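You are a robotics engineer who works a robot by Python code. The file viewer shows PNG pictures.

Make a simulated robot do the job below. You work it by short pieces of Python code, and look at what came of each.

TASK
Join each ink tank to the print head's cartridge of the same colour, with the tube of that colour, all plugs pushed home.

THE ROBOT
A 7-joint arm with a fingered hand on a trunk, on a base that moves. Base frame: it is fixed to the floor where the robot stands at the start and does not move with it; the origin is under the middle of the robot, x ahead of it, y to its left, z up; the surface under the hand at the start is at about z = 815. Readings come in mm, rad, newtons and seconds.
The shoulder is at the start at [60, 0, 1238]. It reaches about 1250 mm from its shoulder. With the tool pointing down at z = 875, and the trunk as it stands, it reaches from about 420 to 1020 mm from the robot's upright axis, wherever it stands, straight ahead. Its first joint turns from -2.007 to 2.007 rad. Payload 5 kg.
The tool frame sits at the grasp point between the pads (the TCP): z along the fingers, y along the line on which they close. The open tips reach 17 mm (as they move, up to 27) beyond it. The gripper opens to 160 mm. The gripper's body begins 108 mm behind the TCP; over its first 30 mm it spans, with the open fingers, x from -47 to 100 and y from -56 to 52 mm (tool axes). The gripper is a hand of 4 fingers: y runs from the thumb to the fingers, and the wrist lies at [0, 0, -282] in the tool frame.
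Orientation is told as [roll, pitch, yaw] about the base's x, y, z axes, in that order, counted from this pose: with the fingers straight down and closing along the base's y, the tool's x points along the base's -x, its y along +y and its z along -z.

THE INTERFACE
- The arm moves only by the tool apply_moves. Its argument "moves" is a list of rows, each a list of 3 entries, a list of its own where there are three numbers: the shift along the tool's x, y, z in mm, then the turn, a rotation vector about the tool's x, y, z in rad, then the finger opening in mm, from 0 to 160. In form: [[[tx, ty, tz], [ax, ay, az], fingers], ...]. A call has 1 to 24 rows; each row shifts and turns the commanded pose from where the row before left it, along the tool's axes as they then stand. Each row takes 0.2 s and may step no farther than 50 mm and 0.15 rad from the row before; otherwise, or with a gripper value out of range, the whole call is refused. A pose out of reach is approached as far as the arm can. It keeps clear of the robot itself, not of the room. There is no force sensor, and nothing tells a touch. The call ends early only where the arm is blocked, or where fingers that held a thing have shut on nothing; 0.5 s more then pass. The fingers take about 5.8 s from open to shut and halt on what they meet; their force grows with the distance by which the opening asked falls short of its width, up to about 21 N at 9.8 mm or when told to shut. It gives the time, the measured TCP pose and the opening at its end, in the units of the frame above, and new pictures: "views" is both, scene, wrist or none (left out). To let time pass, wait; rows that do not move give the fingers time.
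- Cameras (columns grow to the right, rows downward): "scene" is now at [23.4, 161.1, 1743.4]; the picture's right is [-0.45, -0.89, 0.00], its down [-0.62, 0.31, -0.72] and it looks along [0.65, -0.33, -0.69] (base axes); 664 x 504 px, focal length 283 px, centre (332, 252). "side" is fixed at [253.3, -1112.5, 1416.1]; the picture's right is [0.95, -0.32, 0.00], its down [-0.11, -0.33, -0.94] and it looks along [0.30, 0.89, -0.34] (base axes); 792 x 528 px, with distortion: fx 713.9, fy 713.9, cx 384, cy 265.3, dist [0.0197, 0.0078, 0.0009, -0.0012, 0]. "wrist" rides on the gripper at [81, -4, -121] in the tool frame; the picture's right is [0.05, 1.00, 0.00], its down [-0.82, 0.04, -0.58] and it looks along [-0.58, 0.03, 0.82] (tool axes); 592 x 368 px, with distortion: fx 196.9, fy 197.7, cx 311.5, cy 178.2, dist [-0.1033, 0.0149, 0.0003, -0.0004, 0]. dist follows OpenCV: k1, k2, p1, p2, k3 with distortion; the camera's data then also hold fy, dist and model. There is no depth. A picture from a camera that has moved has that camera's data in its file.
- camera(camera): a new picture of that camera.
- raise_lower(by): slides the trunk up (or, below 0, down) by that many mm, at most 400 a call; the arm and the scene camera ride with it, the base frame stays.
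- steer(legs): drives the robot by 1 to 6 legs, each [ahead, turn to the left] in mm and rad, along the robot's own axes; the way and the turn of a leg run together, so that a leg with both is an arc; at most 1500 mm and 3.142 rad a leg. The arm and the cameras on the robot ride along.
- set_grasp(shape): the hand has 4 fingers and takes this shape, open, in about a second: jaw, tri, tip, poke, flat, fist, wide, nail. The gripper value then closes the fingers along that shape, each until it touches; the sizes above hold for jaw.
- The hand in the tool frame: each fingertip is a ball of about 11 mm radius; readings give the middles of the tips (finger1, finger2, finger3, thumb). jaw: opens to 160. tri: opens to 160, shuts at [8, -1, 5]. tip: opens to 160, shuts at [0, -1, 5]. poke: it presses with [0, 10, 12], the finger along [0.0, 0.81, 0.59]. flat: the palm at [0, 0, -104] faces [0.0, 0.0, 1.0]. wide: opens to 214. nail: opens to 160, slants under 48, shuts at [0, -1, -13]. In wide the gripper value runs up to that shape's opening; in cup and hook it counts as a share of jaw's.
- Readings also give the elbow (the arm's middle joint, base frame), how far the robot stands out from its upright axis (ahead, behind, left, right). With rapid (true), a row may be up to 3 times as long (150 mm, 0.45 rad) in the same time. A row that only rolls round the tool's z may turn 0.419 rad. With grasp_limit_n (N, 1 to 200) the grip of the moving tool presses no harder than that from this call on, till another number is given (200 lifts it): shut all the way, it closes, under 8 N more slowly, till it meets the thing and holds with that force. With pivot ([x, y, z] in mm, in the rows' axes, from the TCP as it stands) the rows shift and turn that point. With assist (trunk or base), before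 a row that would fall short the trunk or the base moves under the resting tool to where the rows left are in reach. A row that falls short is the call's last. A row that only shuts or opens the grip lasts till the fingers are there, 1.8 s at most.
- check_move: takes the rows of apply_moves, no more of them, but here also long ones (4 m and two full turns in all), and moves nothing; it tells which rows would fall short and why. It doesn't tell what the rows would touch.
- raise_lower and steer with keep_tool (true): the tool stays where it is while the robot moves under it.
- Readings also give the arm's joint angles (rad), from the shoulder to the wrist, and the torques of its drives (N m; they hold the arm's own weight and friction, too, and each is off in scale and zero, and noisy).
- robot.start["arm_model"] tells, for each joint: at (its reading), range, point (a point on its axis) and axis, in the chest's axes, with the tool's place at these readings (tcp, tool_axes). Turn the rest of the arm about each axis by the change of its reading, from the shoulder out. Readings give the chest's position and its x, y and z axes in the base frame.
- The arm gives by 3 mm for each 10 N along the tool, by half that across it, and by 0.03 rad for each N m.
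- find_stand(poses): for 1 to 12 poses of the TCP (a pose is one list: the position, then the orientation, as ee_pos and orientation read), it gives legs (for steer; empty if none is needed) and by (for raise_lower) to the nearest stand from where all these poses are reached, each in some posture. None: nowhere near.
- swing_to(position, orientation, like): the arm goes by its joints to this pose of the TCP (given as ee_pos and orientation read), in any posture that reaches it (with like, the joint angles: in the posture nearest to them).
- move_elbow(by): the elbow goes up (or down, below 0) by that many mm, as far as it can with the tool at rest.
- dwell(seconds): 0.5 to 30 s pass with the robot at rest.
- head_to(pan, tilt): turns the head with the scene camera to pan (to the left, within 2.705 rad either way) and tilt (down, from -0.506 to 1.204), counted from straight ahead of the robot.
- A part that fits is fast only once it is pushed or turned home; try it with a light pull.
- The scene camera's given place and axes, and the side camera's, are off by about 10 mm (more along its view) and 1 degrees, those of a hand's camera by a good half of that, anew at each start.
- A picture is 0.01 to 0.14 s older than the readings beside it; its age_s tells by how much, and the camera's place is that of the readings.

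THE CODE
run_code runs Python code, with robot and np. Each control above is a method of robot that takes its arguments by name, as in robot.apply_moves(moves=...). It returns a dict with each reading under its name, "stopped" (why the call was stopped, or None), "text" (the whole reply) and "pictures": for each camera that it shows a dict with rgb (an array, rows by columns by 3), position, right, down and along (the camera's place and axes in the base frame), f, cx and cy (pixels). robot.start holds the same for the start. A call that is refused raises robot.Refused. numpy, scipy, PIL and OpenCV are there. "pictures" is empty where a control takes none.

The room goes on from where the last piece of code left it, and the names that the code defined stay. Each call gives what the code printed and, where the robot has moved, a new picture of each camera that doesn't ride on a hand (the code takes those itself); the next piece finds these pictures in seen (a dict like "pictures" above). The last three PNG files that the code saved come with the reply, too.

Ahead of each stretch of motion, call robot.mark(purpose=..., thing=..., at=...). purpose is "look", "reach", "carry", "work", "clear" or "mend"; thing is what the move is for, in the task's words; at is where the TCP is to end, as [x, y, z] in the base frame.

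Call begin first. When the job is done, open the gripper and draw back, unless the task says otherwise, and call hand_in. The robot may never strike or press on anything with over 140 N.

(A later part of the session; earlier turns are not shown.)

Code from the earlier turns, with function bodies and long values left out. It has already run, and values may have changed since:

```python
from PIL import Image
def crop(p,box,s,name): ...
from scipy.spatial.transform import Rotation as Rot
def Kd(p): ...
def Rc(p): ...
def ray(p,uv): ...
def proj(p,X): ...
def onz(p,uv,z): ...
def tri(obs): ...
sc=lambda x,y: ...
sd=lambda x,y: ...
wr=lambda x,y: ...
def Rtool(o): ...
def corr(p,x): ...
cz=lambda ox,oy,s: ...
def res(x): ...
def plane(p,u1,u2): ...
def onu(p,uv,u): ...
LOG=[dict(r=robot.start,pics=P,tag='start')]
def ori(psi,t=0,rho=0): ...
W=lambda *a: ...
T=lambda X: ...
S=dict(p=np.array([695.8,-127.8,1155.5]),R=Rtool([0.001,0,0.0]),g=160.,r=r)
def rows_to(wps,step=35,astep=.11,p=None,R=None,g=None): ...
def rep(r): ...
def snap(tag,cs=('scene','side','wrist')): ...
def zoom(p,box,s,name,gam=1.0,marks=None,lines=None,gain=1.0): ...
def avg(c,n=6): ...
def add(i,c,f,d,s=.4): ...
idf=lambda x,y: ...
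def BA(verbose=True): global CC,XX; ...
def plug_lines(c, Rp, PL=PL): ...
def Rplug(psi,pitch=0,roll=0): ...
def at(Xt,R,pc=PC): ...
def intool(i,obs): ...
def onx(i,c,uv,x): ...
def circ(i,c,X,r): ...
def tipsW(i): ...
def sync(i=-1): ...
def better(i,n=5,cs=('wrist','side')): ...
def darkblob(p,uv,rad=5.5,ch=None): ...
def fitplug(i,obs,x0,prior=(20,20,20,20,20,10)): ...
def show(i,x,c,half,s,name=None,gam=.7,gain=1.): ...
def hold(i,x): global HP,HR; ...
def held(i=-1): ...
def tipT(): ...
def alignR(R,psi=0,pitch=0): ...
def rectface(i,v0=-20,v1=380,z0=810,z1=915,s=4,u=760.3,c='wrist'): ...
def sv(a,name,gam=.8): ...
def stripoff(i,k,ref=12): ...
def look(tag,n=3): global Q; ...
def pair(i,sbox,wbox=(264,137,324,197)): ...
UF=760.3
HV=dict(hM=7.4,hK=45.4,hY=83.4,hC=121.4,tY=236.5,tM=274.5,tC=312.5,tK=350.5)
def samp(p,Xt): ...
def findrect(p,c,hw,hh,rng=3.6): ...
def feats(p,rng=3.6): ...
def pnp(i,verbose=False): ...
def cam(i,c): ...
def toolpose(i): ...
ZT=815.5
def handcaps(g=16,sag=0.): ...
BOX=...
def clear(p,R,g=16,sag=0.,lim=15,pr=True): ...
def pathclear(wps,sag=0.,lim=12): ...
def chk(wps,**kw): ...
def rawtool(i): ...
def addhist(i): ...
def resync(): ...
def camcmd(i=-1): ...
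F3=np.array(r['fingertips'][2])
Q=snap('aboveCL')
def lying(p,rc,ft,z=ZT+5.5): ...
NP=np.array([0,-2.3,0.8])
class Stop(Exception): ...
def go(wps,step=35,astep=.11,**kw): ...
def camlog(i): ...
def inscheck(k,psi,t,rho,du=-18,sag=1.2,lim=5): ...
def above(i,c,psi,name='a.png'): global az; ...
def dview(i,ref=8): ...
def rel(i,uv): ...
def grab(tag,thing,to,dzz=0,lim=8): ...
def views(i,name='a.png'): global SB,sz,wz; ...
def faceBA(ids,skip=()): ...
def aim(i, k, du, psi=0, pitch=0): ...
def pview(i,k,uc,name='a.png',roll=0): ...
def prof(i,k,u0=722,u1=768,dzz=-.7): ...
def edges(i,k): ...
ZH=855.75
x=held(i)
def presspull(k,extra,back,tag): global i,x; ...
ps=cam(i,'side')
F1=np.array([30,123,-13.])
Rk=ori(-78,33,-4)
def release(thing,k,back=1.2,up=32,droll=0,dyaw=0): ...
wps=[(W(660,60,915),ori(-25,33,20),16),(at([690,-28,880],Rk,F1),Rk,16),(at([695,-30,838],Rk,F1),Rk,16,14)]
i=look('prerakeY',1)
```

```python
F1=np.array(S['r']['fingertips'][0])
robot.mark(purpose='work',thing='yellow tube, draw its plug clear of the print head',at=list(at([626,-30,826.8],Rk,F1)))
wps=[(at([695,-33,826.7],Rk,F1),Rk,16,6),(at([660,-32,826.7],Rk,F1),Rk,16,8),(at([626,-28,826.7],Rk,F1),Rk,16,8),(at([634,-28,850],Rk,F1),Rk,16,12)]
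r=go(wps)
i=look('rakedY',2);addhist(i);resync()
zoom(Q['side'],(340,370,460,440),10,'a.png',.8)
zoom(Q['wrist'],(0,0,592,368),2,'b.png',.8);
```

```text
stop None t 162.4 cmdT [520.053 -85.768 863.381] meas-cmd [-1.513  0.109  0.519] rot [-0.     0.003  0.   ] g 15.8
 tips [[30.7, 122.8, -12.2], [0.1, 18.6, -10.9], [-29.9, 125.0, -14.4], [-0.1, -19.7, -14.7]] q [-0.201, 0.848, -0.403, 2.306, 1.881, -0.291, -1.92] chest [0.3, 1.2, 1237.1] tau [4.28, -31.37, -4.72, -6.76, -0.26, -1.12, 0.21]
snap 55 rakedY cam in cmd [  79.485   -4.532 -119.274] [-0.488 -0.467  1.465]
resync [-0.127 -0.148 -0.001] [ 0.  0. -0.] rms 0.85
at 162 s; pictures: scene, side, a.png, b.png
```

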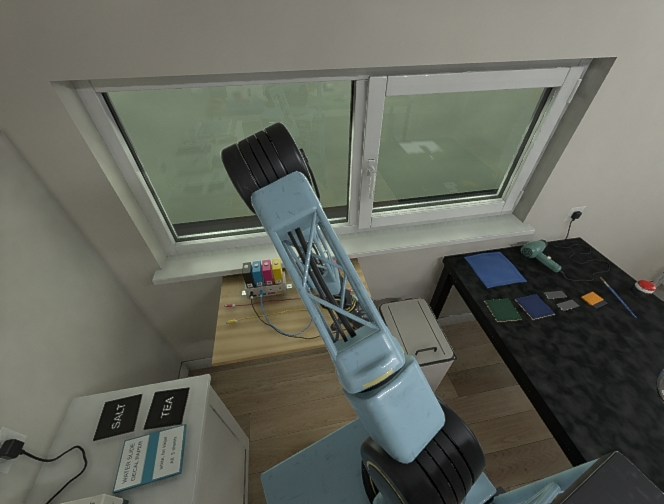

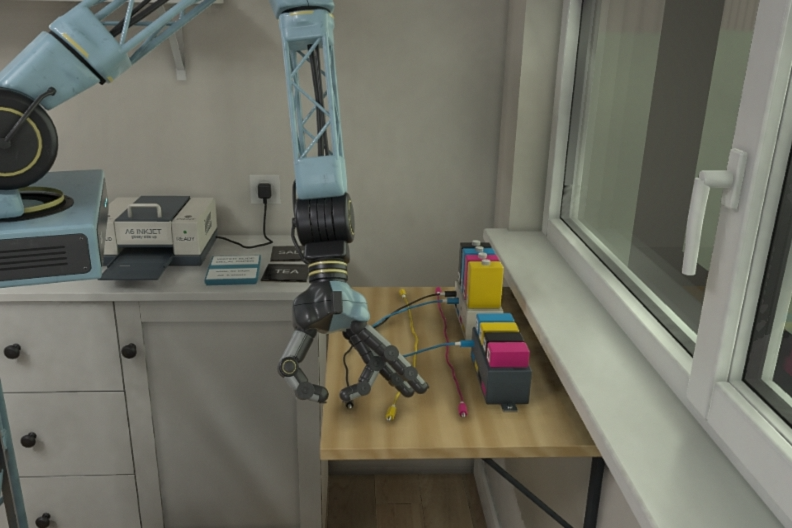

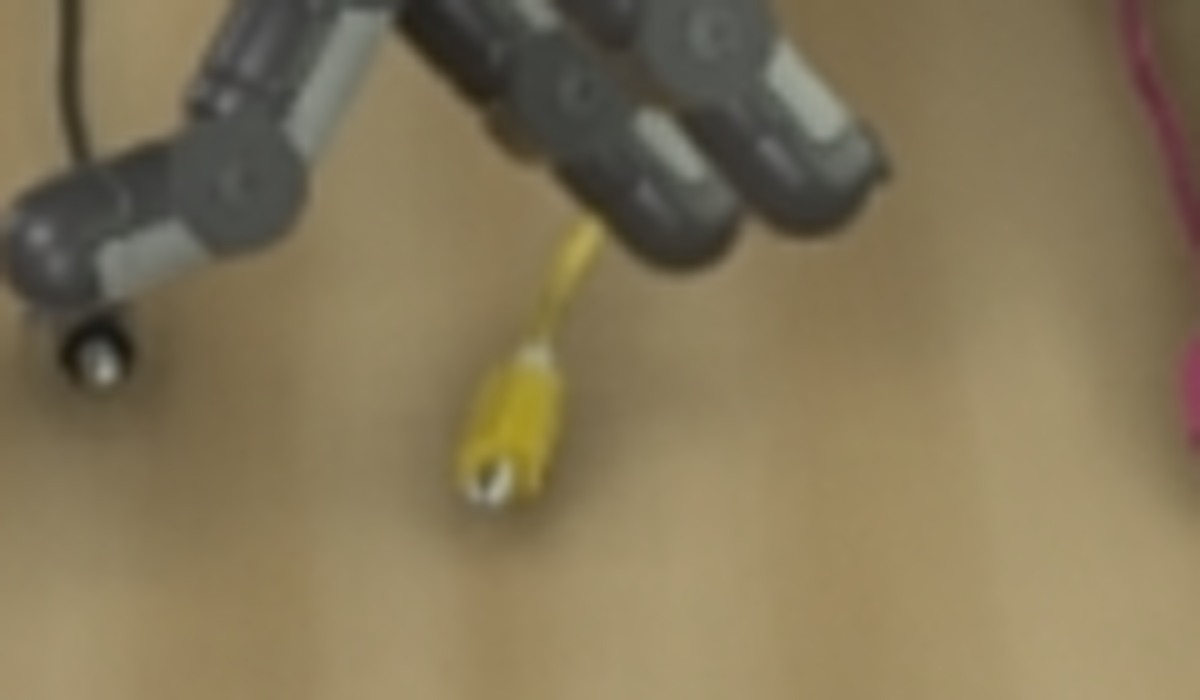

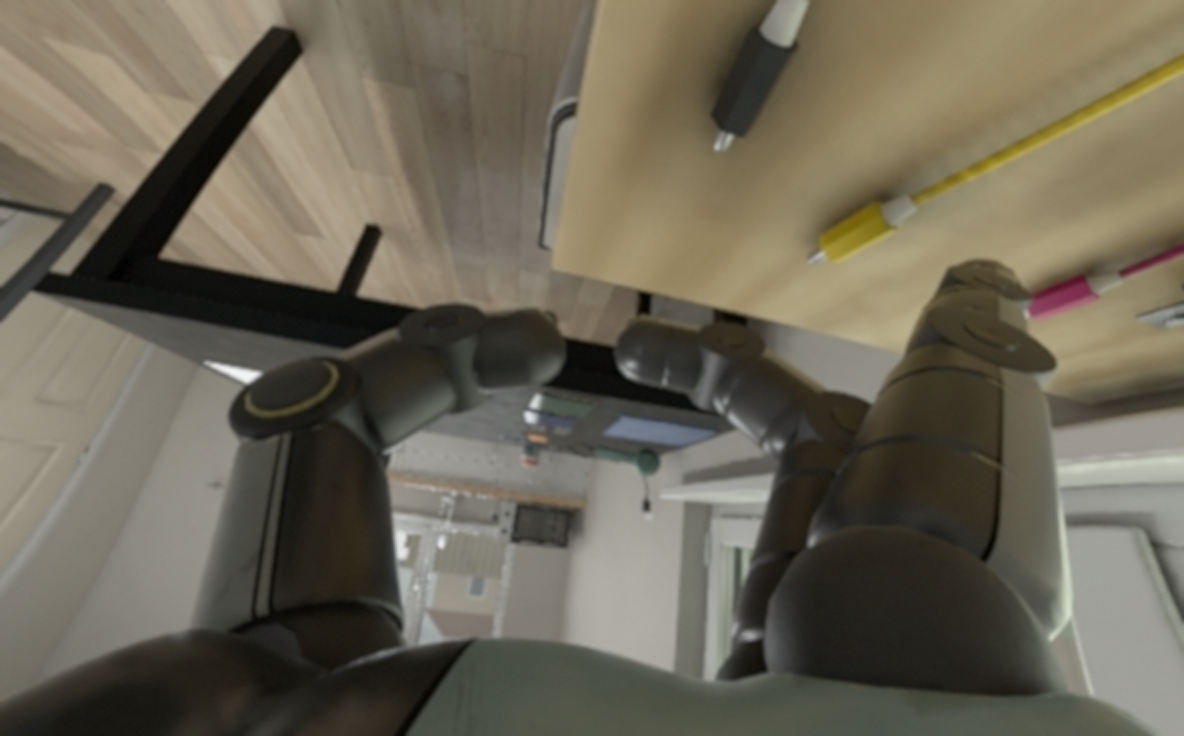

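```python
import inspect
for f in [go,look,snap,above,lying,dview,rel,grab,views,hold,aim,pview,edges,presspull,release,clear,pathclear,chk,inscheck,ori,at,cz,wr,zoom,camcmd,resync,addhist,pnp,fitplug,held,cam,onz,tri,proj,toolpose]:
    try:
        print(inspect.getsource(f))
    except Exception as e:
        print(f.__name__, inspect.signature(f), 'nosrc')
print(BOX)
```

```text
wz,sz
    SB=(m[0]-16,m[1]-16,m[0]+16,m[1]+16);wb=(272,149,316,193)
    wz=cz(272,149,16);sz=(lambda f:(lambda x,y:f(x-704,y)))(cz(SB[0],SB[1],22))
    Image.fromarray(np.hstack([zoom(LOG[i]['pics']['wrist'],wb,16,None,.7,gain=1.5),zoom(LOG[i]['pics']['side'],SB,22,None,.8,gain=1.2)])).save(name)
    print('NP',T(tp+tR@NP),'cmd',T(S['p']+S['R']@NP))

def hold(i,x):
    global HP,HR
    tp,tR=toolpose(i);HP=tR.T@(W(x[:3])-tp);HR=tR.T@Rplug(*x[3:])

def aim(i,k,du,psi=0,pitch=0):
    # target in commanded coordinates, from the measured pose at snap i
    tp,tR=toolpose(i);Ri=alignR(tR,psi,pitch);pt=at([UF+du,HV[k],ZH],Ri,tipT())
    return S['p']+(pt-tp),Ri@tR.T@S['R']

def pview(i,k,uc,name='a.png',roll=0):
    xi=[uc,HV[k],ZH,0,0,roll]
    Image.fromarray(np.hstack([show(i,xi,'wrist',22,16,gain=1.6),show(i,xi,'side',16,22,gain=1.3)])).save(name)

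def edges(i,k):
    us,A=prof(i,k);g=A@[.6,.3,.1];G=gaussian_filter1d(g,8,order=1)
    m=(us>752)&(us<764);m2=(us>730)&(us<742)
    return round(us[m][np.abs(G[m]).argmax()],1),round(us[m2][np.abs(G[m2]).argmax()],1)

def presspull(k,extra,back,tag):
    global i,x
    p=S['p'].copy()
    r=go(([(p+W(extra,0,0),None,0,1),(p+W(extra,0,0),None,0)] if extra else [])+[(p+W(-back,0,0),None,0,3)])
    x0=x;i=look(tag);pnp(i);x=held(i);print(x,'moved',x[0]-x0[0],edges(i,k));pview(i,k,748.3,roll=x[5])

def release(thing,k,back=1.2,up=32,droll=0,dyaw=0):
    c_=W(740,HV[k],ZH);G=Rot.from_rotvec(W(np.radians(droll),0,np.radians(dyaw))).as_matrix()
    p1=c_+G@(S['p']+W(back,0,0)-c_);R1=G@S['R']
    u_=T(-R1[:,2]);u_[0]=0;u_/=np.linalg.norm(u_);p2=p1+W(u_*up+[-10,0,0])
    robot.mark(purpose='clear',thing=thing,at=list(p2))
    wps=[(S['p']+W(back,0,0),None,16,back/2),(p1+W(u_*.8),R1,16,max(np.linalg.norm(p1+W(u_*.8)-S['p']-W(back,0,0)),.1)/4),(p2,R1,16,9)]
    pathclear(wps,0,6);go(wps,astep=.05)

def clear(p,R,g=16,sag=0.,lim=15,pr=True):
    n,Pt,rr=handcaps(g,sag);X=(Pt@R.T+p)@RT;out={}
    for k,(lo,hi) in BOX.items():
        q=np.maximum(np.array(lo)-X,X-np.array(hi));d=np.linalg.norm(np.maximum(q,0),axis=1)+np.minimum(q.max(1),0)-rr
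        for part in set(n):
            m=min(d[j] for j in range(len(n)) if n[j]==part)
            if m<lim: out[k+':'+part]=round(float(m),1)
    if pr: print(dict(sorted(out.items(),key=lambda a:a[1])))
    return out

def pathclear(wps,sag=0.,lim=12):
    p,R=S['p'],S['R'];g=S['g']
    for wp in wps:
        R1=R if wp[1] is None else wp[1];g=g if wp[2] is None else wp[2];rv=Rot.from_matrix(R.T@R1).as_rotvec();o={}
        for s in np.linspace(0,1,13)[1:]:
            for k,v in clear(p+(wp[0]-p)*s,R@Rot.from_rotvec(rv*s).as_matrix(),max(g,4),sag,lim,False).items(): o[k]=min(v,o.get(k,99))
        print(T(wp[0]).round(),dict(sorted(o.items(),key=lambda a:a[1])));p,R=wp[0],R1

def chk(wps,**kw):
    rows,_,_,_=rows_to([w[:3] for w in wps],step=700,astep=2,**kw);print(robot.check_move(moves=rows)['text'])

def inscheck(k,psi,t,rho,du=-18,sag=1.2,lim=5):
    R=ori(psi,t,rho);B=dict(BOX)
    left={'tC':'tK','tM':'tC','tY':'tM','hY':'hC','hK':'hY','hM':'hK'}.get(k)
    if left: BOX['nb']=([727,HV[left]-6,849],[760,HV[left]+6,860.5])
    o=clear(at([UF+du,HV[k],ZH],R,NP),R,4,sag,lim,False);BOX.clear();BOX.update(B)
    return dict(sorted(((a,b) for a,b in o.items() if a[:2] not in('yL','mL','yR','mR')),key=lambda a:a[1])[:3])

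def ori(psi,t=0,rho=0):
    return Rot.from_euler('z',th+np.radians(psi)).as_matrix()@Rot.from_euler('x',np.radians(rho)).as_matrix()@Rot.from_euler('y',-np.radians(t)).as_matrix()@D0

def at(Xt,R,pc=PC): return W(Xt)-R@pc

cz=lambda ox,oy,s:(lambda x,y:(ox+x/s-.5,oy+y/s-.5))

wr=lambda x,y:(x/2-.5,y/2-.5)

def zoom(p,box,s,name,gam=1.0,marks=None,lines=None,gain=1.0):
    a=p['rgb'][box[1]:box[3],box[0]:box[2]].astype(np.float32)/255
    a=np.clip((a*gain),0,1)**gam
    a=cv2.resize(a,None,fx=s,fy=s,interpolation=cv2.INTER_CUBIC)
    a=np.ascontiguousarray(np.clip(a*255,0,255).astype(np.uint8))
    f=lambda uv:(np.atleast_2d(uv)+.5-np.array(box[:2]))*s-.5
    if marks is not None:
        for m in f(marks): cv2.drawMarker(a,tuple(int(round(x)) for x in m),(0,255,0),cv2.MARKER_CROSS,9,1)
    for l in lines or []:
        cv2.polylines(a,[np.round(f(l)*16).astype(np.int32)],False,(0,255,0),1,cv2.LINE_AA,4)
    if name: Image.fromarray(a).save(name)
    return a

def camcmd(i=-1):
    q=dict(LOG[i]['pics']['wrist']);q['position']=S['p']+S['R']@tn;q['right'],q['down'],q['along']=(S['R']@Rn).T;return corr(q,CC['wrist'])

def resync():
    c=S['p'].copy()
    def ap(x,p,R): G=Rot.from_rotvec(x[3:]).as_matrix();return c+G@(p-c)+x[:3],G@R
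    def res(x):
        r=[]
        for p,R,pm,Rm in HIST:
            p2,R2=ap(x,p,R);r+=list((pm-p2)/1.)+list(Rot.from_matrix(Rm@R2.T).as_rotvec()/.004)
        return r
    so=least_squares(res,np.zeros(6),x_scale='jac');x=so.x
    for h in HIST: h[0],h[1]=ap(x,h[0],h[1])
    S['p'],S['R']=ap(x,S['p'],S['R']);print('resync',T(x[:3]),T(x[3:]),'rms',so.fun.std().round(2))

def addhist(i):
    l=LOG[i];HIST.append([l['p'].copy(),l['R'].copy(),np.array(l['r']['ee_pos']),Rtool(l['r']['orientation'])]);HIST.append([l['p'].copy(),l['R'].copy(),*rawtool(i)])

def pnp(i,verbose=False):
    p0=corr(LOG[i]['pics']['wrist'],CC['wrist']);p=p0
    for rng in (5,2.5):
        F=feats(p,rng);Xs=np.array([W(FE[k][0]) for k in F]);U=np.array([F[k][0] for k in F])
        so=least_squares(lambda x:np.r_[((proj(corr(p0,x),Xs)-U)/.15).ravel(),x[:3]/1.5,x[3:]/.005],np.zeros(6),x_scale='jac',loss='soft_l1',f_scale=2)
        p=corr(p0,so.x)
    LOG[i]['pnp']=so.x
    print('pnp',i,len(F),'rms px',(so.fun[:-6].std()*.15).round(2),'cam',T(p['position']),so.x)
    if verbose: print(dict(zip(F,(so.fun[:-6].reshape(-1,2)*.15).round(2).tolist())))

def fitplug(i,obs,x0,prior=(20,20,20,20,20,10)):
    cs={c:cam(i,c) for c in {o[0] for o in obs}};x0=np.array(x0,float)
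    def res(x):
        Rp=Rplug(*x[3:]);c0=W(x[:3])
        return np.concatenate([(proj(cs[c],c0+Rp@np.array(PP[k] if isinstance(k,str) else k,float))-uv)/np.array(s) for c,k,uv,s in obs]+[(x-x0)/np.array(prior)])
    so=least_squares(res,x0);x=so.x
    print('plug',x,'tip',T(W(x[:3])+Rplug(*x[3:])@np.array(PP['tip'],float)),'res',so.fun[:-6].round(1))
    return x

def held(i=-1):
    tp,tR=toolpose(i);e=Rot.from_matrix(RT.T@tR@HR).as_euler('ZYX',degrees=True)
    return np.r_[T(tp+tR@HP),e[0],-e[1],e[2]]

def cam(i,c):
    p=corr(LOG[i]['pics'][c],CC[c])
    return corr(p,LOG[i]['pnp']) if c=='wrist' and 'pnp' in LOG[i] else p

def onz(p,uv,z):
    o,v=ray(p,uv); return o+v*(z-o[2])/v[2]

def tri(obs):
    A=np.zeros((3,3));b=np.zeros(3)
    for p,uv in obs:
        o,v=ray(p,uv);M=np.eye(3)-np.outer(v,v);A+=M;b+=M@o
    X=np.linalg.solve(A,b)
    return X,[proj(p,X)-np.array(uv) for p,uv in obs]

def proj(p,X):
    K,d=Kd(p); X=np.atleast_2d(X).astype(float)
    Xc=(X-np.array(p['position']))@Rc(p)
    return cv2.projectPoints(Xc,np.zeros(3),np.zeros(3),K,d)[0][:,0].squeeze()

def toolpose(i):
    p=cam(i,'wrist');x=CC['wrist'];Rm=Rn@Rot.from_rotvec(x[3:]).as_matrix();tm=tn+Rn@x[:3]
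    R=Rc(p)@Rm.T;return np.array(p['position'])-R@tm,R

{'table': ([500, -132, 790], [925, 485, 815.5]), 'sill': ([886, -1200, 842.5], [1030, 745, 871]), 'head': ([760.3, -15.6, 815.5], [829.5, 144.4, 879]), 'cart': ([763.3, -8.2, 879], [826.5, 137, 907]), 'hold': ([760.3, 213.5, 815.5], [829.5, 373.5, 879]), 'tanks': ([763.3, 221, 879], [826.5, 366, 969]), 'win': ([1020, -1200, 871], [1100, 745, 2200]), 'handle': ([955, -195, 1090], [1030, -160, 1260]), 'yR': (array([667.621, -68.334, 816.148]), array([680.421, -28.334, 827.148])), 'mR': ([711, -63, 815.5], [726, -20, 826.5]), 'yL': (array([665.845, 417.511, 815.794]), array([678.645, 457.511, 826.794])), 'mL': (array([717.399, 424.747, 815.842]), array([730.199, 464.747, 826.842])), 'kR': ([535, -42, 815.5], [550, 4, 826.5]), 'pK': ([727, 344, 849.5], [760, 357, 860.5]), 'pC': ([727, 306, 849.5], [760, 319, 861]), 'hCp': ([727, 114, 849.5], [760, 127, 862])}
at 162 s; pictures: none, as the robot has not moved
```

```python
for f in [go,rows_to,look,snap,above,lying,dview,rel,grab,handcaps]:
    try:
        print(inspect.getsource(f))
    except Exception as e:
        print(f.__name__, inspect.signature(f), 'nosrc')
i=look('yR after rake',4)
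print(i)
zoom(LOG[i]['pics']['side'],(300,270,520,440),5,'a.png',.8,gain=1.2)
zoom(LOG[i]['pics']['wrist'],(0,0,592,368),2,'b.png',.8,gain=1.2)
zoom(LOG[i]['pics']['scene'],(120,200,400,420),4,'c.png',.8,gain=1.2)
```

```text
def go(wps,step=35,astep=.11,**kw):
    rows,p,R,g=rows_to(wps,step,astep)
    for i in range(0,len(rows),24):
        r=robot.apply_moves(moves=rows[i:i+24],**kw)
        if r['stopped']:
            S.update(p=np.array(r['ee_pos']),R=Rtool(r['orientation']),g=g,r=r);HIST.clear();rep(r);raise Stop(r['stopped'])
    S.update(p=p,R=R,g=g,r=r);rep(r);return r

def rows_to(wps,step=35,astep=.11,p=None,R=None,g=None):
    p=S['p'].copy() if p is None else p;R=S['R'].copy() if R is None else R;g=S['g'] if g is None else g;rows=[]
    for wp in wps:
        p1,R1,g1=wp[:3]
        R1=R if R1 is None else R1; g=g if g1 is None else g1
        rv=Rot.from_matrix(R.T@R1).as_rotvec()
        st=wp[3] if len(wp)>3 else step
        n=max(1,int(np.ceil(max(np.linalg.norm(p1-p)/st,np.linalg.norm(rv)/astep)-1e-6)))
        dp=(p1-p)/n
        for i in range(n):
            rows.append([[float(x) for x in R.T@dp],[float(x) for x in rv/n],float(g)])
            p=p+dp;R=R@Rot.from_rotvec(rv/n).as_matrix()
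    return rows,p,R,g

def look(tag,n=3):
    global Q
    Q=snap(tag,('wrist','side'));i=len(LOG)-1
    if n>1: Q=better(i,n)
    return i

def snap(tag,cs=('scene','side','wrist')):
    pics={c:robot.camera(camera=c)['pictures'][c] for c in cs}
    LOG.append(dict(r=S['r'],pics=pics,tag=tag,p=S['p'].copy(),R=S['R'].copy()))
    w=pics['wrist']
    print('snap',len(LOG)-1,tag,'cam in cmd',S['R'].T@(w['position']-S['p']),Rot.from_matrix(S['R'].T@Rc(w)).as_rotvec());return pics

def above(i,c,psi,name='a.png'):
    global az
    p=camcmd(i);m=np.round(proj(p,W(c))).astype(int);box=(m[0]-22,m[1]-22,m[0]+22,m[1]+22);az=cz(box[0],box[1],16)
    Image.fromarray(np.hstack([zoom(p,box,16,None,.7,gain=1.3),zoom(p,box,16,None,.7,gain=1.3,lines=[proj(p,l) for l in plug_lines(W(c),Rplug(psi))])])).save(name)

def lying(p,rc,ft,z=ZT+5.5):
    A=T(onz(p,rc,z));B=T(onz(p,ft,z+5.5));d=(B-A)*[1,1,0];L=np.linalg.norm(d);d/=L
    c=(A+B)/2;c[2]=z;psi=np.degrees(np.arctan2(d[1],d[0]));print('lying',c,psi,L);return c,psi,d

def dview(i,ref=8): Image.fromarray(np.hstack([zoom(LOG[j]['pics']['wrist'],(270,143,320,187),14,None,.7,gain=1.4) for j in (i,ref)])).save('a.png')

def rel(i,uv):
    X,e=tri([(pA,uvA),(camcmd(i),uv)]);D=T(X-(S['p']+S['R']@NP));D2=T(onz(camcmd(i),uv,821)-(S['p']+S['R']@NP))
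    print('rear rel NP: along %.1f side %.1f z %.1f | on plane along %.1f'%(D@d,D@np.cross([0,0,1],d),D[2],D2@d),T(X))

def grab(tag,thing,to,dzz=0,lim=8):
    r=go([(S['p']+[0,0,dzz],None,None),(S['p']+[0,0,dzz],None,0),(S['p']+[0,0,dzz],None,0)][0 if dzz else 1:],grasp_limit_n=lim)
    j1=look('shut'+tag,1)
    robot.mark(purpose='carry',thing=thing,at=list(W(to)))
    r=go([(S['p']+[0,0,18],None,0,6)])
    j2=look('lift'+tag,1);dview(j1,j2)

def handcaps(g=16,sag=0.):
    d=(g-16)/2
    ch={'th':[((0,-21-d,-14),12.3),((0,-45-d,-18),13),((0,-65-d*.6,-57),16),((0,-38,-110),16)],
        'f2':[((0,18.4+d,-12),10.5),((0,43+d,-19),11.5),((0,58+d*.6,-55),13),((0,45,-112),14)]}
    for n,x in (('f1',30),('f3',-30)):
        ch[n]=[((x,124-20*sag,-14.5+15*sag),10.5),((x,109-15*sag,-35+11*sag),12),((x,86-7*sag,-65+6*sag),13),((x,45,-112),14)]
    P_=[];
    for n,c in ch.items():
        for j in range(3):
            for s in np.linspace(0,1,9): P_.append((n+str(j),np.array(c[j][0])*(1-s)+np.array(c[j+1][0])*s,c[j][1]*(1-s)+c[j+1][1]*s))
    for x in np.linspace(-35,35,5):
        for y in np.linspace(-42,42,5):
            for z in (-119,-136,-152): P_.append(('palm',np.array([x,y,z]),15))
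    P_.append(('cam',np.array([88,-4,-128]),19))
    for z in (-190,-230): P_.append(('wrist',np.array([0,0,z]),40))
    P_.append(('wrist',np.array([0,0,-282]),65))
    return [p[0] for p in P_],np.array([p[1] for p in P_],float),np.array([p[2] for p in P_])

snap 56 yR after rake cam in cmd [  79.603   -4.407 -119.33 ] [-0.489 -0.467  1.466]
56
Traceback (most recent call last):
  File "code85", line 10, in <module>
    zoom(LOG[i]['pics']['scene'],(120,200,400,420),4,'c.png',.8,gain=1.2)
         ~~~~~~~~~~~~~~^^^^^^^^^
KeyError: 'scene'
at 162 s; pictures: a.png, b.png
```

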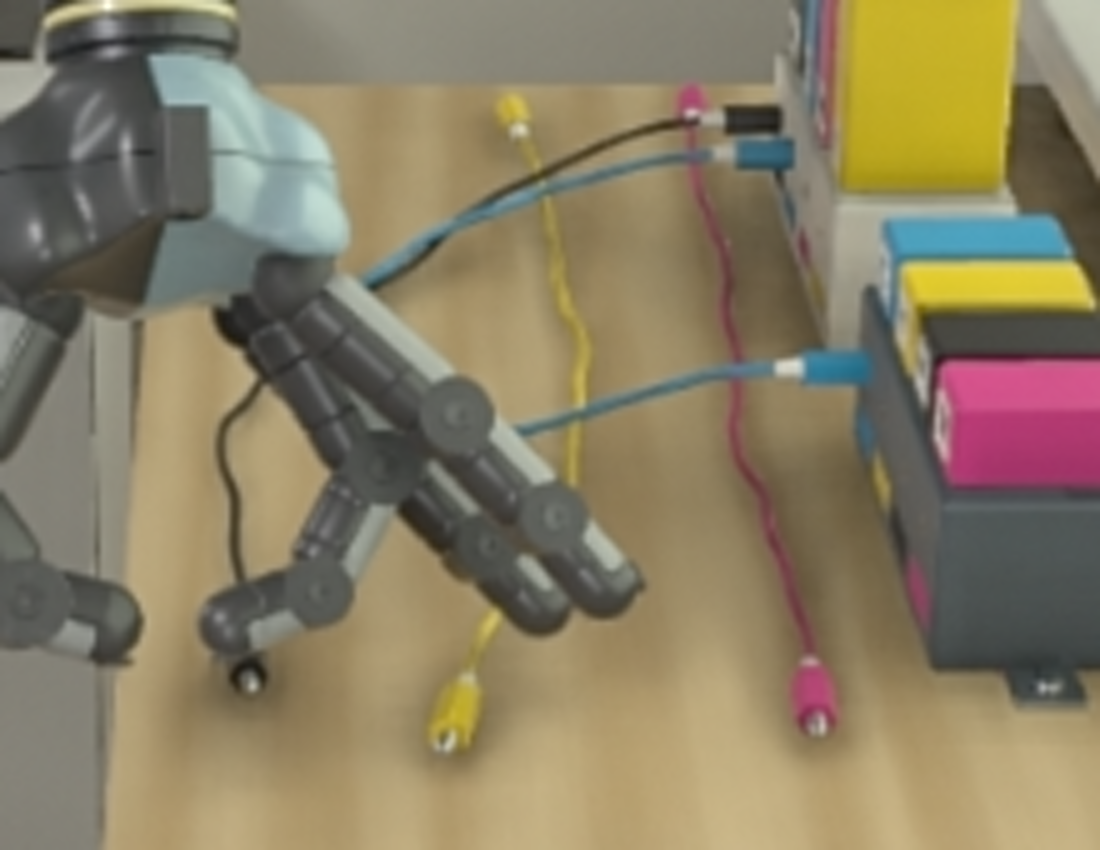

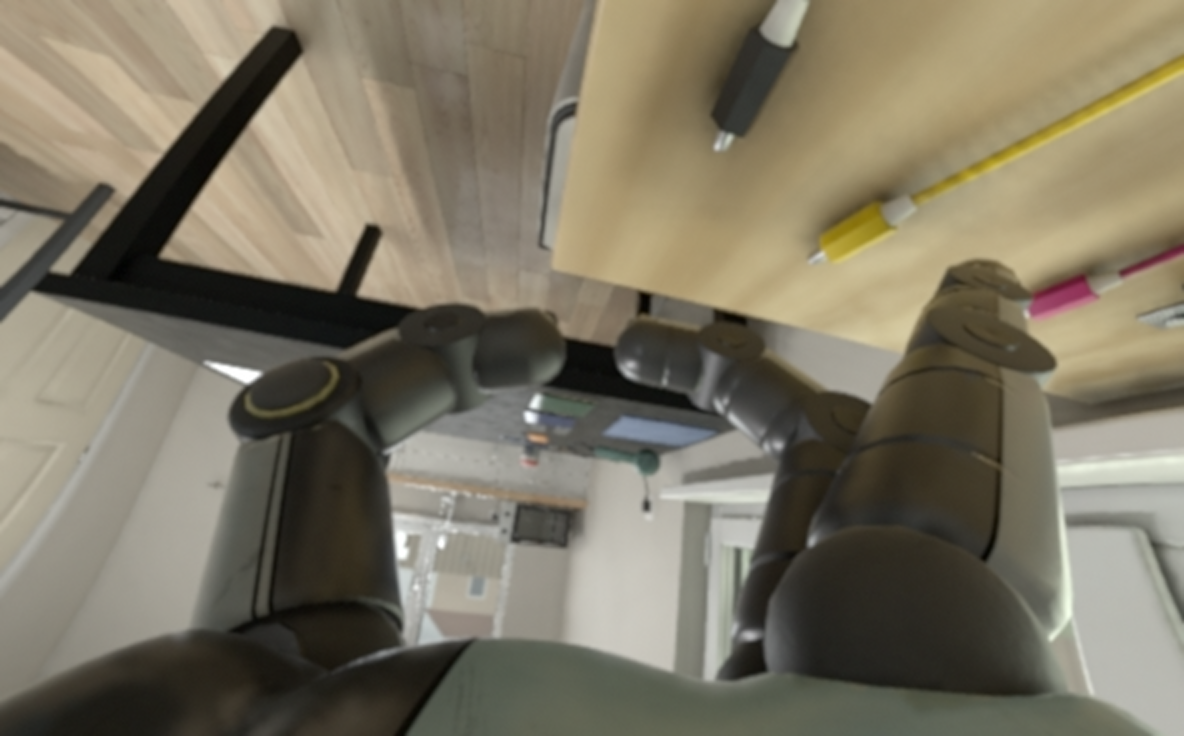

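```python
addhist(i);resync()
p=camcmd(i)
zoom(p,(395,85,475,145),12,'a.png',.8,gain=1.1)
zoom(p,(345,0,425,80),10,'b.png',.7,gain=1.3)
for nm,a,b in (('y',(888,215),(826,243)),('m',(1090,285),(1030,302))):
    print(nm,T(onz(p,wr(*a),821)),T(onz(p,wr(*b),821)))
print(T(onz(p,wr(810,260),821)),T(onz(p,wr(913,203),821)))
print('k',T(onz(p,wr(718,150),821)),T(onz(p,wr(778,35),821)))
```

```text
resync [-0.089 -0.114 -0.005] [ 0.  0. -0.] rms 0.85
y [609.033 -36.882 821.   ] [599.947 -58.145 821.   ]
m [720.818 -30.524 821.   ] [713.341 -50.899 821.   ]
[601.372 -69.534 821.   ] [611.996 -29.022 821.   ]
k [542.568 -35.388 821.   ] [541.088  -1.106 821.   ]
at 162 s; pictures: a.png, b.png
```

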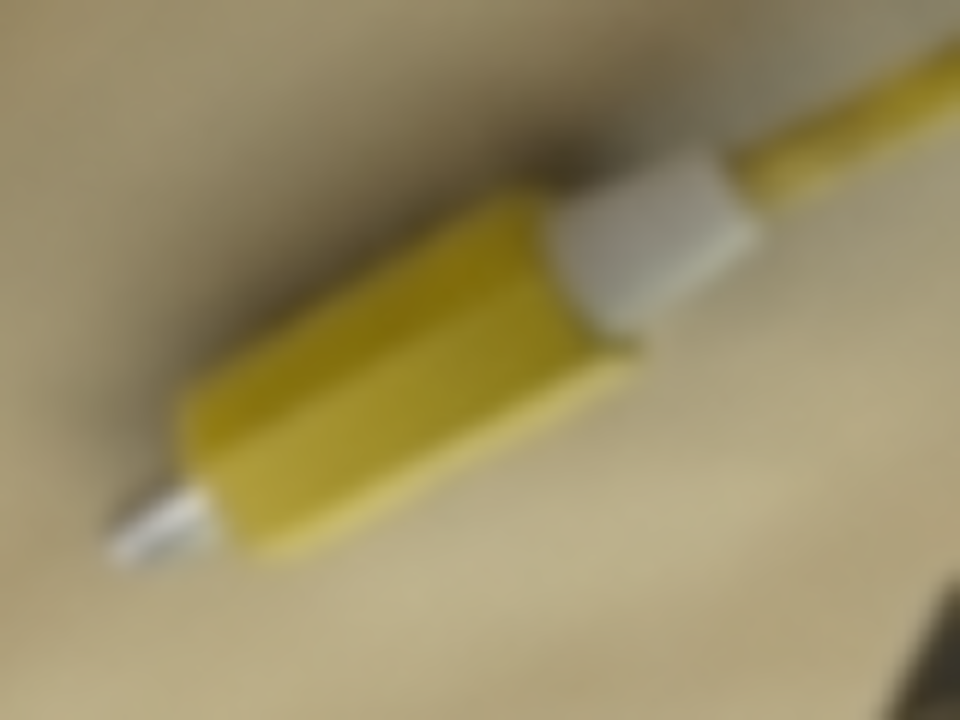

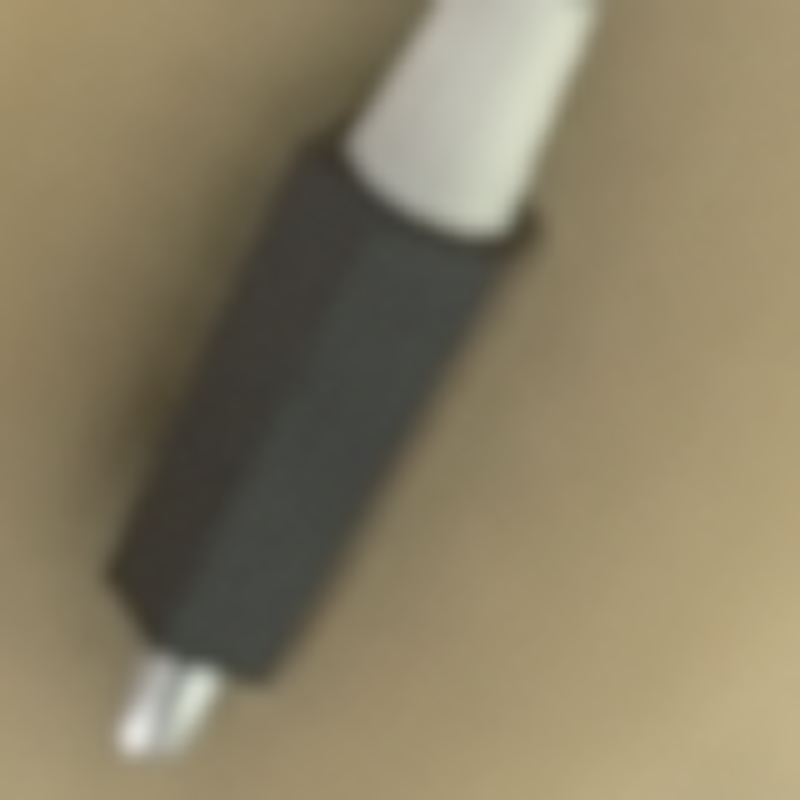

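```python
BOX.pop('yR',None);BOX.pop('yL',None)
print(S['r']['text'])
print('F1',F1,F3)
cY=np.array([606.2,-48.8,821]);psY=-104
d=np.array([np.cos(np.radians(psY)),np.sin(np.radians(psY)),0])
R=ori(psY,33,5.5);p=at(cY-9.8*d+[0,0,-3.4],R,NP);clear(p,R,16,0);print('F1 at',T(p+R@F1))
B=dict(BOX)
for k in ('hY','hK','hC'): 
    BOX['p'+k]=([727,HV[k]-6,849],[760,HV[k]+6,862]);BOX['a'+k]=([690,HV[k]-3,845],[727,HV[k]+3,858]);BOX['b'+k]=([650,HV[k]-5,830],[690,HV[k]+12,851])
BOX.pop('mR');BOX.pop('table');BOX.pop('kR')
for psi in (-100,-90,-80,-70):
    print('psi',psi)
    for v in (-70,-80,-90,-100,-110):
        row=[]
        for u in (640,660,680,700,715):
            d=np.array([np.cos(np.radians(psi)),np.sin(np.radians(psi)),0]);R=ori(psi,33,5.5)
            o=clear(at(np.array([u,v,817.6])-9.8*d,R,NP),R,16,0,30,False)
            k=min(o,key=o.get) if o else None
            row.append('%5.1f %-10s'%(o[k],k) if k else '  ok            ')
        print(v,' '.join(row))
BOX.clear();BOX.update(B)
```

```text
time_s: 162.4
ee_pos: [474.4, -226.2, 863.9]
orientation: [-0.087, -0.574, -1.595]
gripper_width: 15.8
shape: nail
fingertips: [[30.7, 122.8, -12.2], [0.1, 18.6, -10.9], [-29.9, 125.0, -14.4], [-0.1, -19.7, -14.7]]
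joint angles: [-0.201, 0.848, -0.403, 2.306, 1.881, -0.291, -1.92]
joint torques: [4.28, -31.37, -4.72, -6.76, -0.26, -1.12, 0.21]
elbow: [452.5, 64.7, 1536.0]
joints allow a turn about the tool's z of: [5.76, -1.222]
trunk travel left (down, up): [-593.0, 397.0]
robot x, y, heading: [1.3, 0.4, 0.0]
stands out: [615.0, 310.0, 350.0, 350.0]
chest position: [0.3, 1.2, 1237.1]
chest axes: [[1.0, 0.0001, -0.0002], [-0.0001, 1.0, -0.0002], [0.0002, 0.0002, 1.0]]
head pan, tilt: [-0.468, 0.763]
F1 [ 30.1 124.1 -13.9] [-30.1 124.9 -15. ]
{'mR:f10': -1.4, 'table:f10': 0.2, 'table:th0': 0.4, 'table:th1': 0.7, 'mR:f11': 3.4, 'kR:th1': 3.7, 'table:f20': 4.3, 'kR:th0': 5.5, 'table:f21': 11.5, 'table:f11': 14.4}
F1 at [739.074 -37.561 825.668]
psi -100
-70   4.2 head:f11    -9.9 head:f11   -18.3 head:f12   -20.8 cart:f12   -26.0 cart:f12  
-80   7.7 bhY:cam     -2.4 head:f12   -13.5 head:f12   -17.5 cart:f12   -25.3 cart:f12  
-90   8.0 bhK:cam      5.1 head:f12    -7.0 head:f12   -11.8 cart:f12   -20.3 cart:f12  
-100   7.3 bhK:cam      3.6 ahK:cam      0.6 head:f12    -5.6 cart:f12   -19.1 cart:palm 
-110   7.3 bhK:cam      3.0 ahK:cam      0.3 ahK:cam     -4.2 cart:palm   -9.7 cart:palm 
psi -90
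-70  -5.3 head:f10   -15.1 head:f11   -22.9 head:f11   -27.3 head:f12   -27.3 head:f12  
-80   2.5 head:f10    -8.6 head:f11   -17.2 head:f11   -22.7 head:f12   -22.7 head:f12  
-90  10.6 head:f11    -0.8 head:f11   -11.4 head:f12   -16.0 head:f12   -18.6 cart:f12  
-100  12.5 bhK:cam      7.3 bhK:cam     -3.0 head:f12   -10.0 head:f12   -11.9 cart:f12  
-110  12.5 bhK:cam      7.3 bhK:cam      5.4 head:f12    -2.2 head:f12    -4.7 cart:f12  
psi -80
-70  -6.8 head:f10   -22.6 head:f10   -30.1 head:f10   -36.6 head:f11   -36.6 head:f11  
-80  -6.8 head:f10   -16.3 head:f10   -23.4 head:f11   -29.8 head:f11   -30.0 head:f11  
-90  -0.0 head:f10    -9.4 head:f10   -16.6 head:f11   -22.9 head:f12   -23.0 head:f12  
-100   8.8 head:f10    -0.5 head:f11    -8.7 head:f11   -15.2 head:f12   -17.6 head:f12  
-110  17.6 head:f10     8.6 head:f11     0.2 head:f11    -7.3 head:f12    -9.9 head:f12  
psi -70
-70   4.6 ahK:f12    -13.8 head:f10   -27.1 head:f10   -36.2 head:f10   -43.7 head:f11  
-80   6.2 head:f10   -13.8 head:f10   -27.1 head:f10   -35.9 head:f10   -39.1 head:f11  
-90   6.2 head:f10   -13.8 head:f10   -23.1 head:f10   -28.1 head:f11   -31.0 head:f11  
-100   6.2 head:f10   -10.7 head:f10   -15.9 head:f10   -20.1 head:f11   -23.0 head:f11  
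-110   9.2 head:f10    -1.4 head:f10    -7.2 head:f11   -12.0 head:f11   -15.1 head:f12
at 162 s; pictures: none, as the robot has not moved
```

```python
ps=cam(i,'side');sq=cz(300,270,5)
print('collar',T(onz(ps,sq(812,662),824)),'front',T(onz(ps,sq(816,718),821)),'tip',T(onz(ps,sq(818,726),821)))
Rk=ori(-82,33,-4)
pa=at([720,-4,846],Rk,F1);pb=at([720,-7,833],Rk,F1)
wps=[(at([690,-12,852],Rk,F1),Rk,16,25),(pa,Rk,16,15),(pb,Rk,16,7)]
pathclear(wps,0,10);chk(wps+[(at([712,-75,831.5],Rk,F1),Rk,16)])
```

```text
collar [720.534 -23.604 824.   ] front [717.901 -51.458 821.   ] tip [717.858 -56.004 821.   ]
[572. -62. 865.] {}
[602. -54. 859.] {}
[602. -57. 846.] {'mR:f10': 4.5, 'table:f10': 7.6}
every row is in reach
fingertips at the last pose, as now bent (base frame): [[662.0, -270.0, 831.0], [557.0, -282.0, 853.0], [659.0, -320.0, 866.0], [518.0, -275.0, 858.0]]
at 162 s; pictures: scene, side
```

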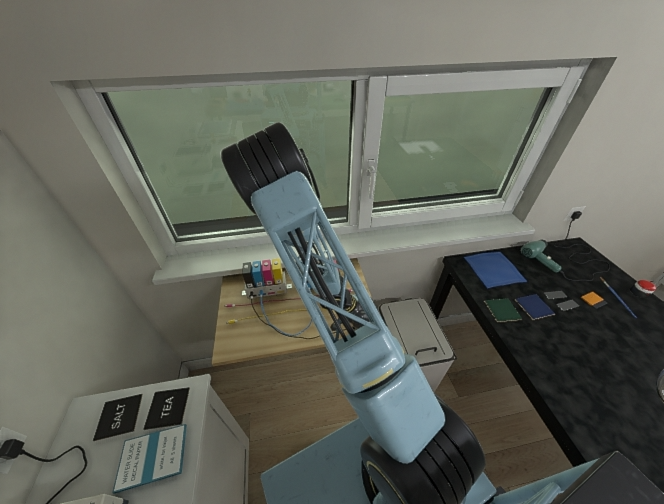

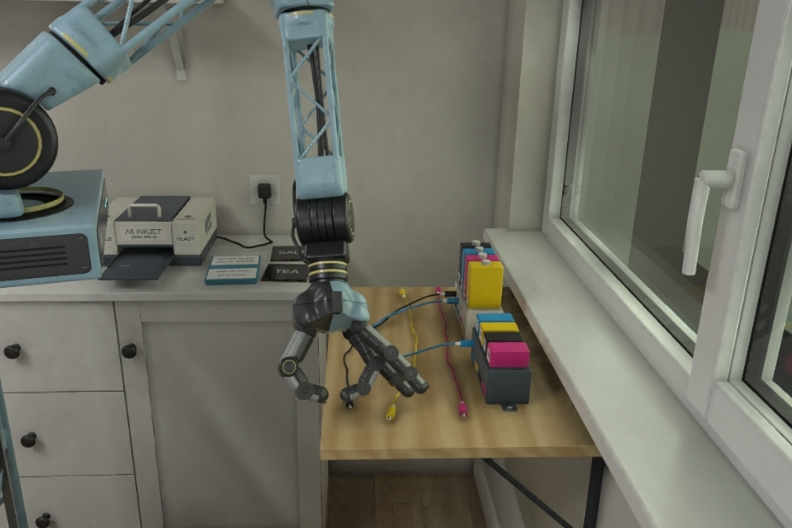

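```python
pb=at([720.8,-7,833],Rk,F1)
robot.mark(purpose='reach',thing='magenta tube plug',at=list(pb))
wps=[(at([690,-12,852],Rk,F1),Rk,16,25),(at([719,-5,844],Rk,F1),Rk,16,16),(pb,Rk,16,7)]
r=go(wps);print(r['fingertips'])
i=look('m behind',3);addhist(i);resync()
ps=cam(i,'side')
def circ(p,X,r):
    o=np.array(p['position']);v=(X-o)/np.linalg.norm(X-o);a=np.cross(v,[0,0,1]);a/=np.linalg.norm(a);b=np.cross(v,a)
    return proj(p,[X+r*(np.cos(s)*a+np.sin(s)*b) for s in np.linspace(0,2*np.pi,30)])
Xf=S['p']+S['R']@F1;print(T(Xf))
Image.fromarray(np.hstack([zoom(ps,(435,370,490,425),12,None,.8,gain=1.2),zoom(ps,(435,370,490,425),12,None,.8,gain=1.2,lines=[circ(ps,Xf,11)])])).save('a.png')
zoom(LOG[i]['pics']['wrist'],(0,0,592,368),2,'b.png',.8,gain=1.2);
```

```text
stop None t 164.3 cmdT [603.101 -56.678 846.381] meas-cmd [-0.288 -1.097  0.219] rot [-0.001  0.001  0.007] g 15.8
 tips [[29.8, 119.1, -10.5], [0.1, 18.6, -10.9], [-29.9, 125.0, -14.4], [-0.1, -19.7, -14.7]] q [-0.035, 0.888, -0.195, 2.065, 2.136, -0.51, -2.162] chest [-0.6, 0.3, 1238.1] tau [3.06, -36.63, -3.71, -8.97, -0.47, -0.89, 0.29]
[[29.8, 119.1, -10.5], [0.1, 18.6, -10.9], [-29.9, 125.0, -14.4], [-0.1, -19.7, -14.7]]
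snap 57 m behind cam in cmd [  80.147   -5.142 -119.653] [-0.495 -0.464  1.462]
resync [ 0.038 -0.151 -0.003] [-0.  0.  0.] rms 0.85
[720.815  -7.101 832.978]
at 165 s; pictures: scene, side, a.png, b.png
```

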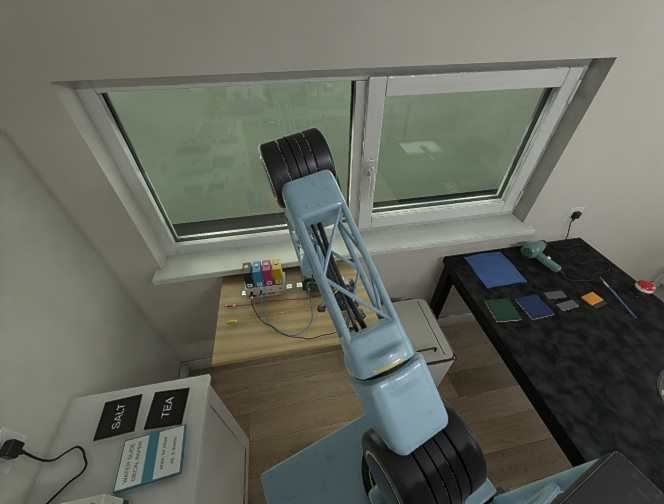

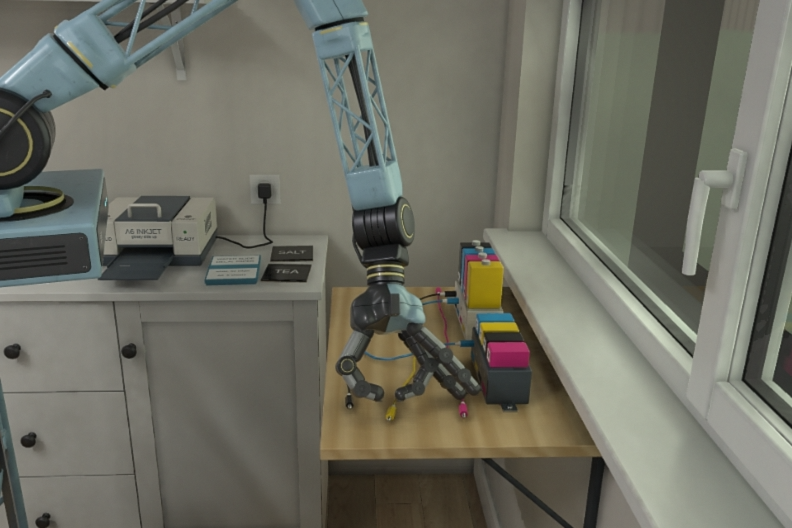

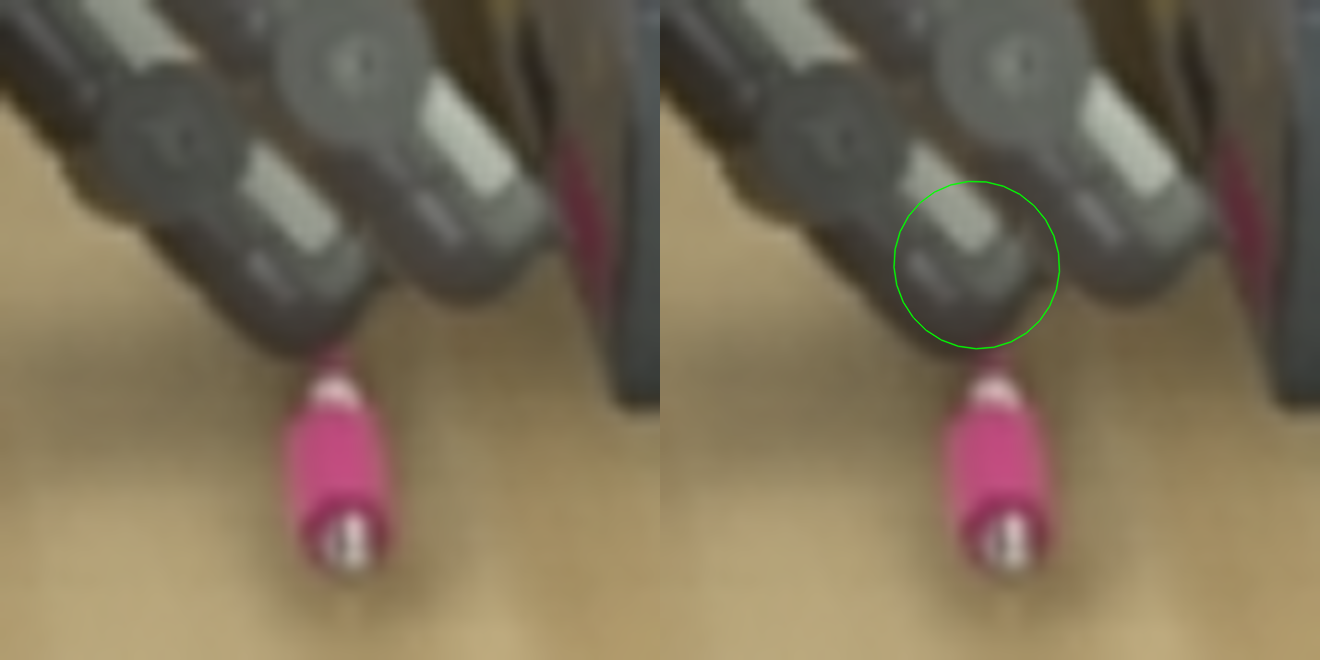

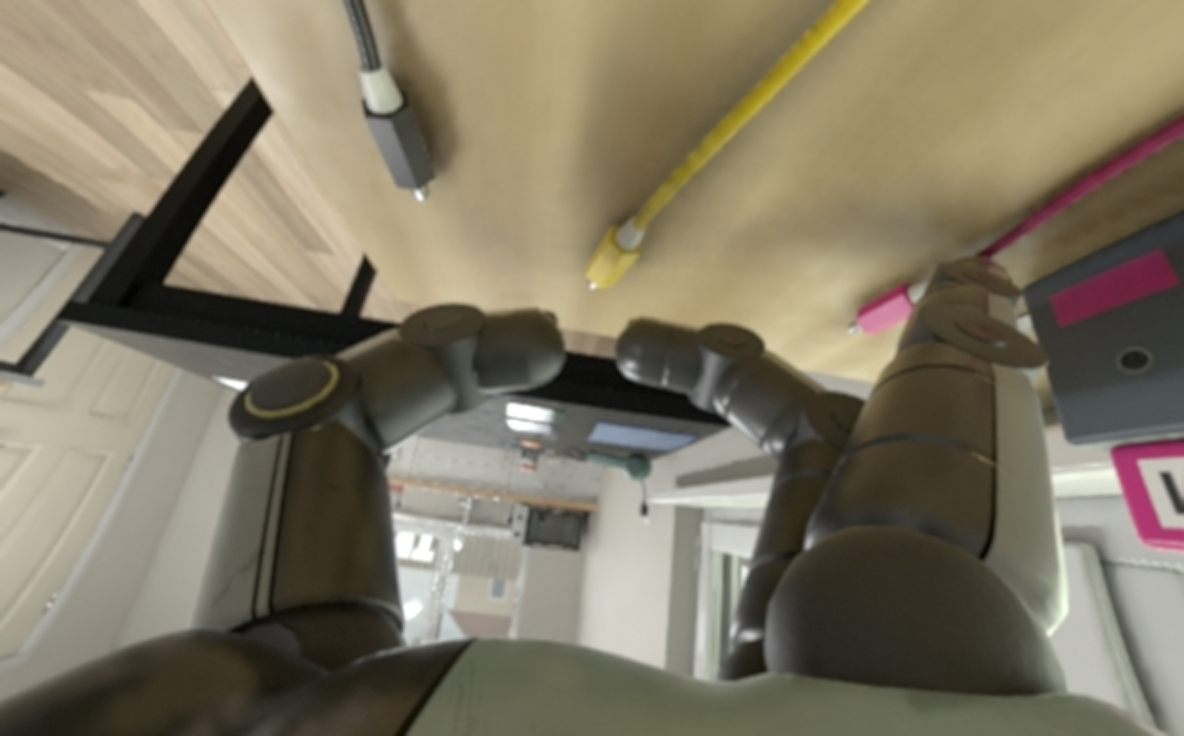

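```python
p=S['p'].copy()
wps=[(p+W(3.8,-2,0),None,16,5),(p+W(3,-17,0),None,16,8),(p+W(-8,-65,0),None,16,10)]
robot.mark(purpose='work',thing='magenta tube plug',at=list(wps[-1][0]))
r=go(wps)
i=look('m pushed',2)
ps=cam(i,'side');Fa=np.array(r['fingertips'][0]);Xf=S['p']+S['R']@Fa;print(T(Xf))
Image.fromarray(np.hstack([zoom(ps,(430,385,495,450),10,None,.8,gain=1.2),zoom(ps,(430,385,495,450),10,None,.8,gain=1.2,lines=[circ(ps,Xf,11)])])).save('a.png')
zoom(LOG[i]['pics']['wrist'],(0,0,592,368),2,'b.png',.8,gain=1.2);
```

```text
stop None t 167.6 cmdT [ 595.139 -121.829  846.379] meas-cmd [ 0.815 -0.485  1.121] rot [ 0.002 -0.001 -0.003] g 15.8
 tips [[30.0, 125.7, -14.3], [0.1, 18.6, -10.9], [-29.9, 125.0, -14.4], [-0.1, -19.7, -14.7]] q [0.017, 0.89, -0.272, 2.096, 2.061, -0.421, -2.166] chest [-0.4, -0.1, 1237.6] tau [4.0, -35.91, -4.51, -7.86, -0.35, -0.94, 0.28]
snap 58 m pushed cam in cmd [  79.79    -3.664 -120.746] [-0.49  -0.466  1.469]
[714.403 -71.741 833.255]
at 168 s; pictures: scene, side, a.png, b.png
```

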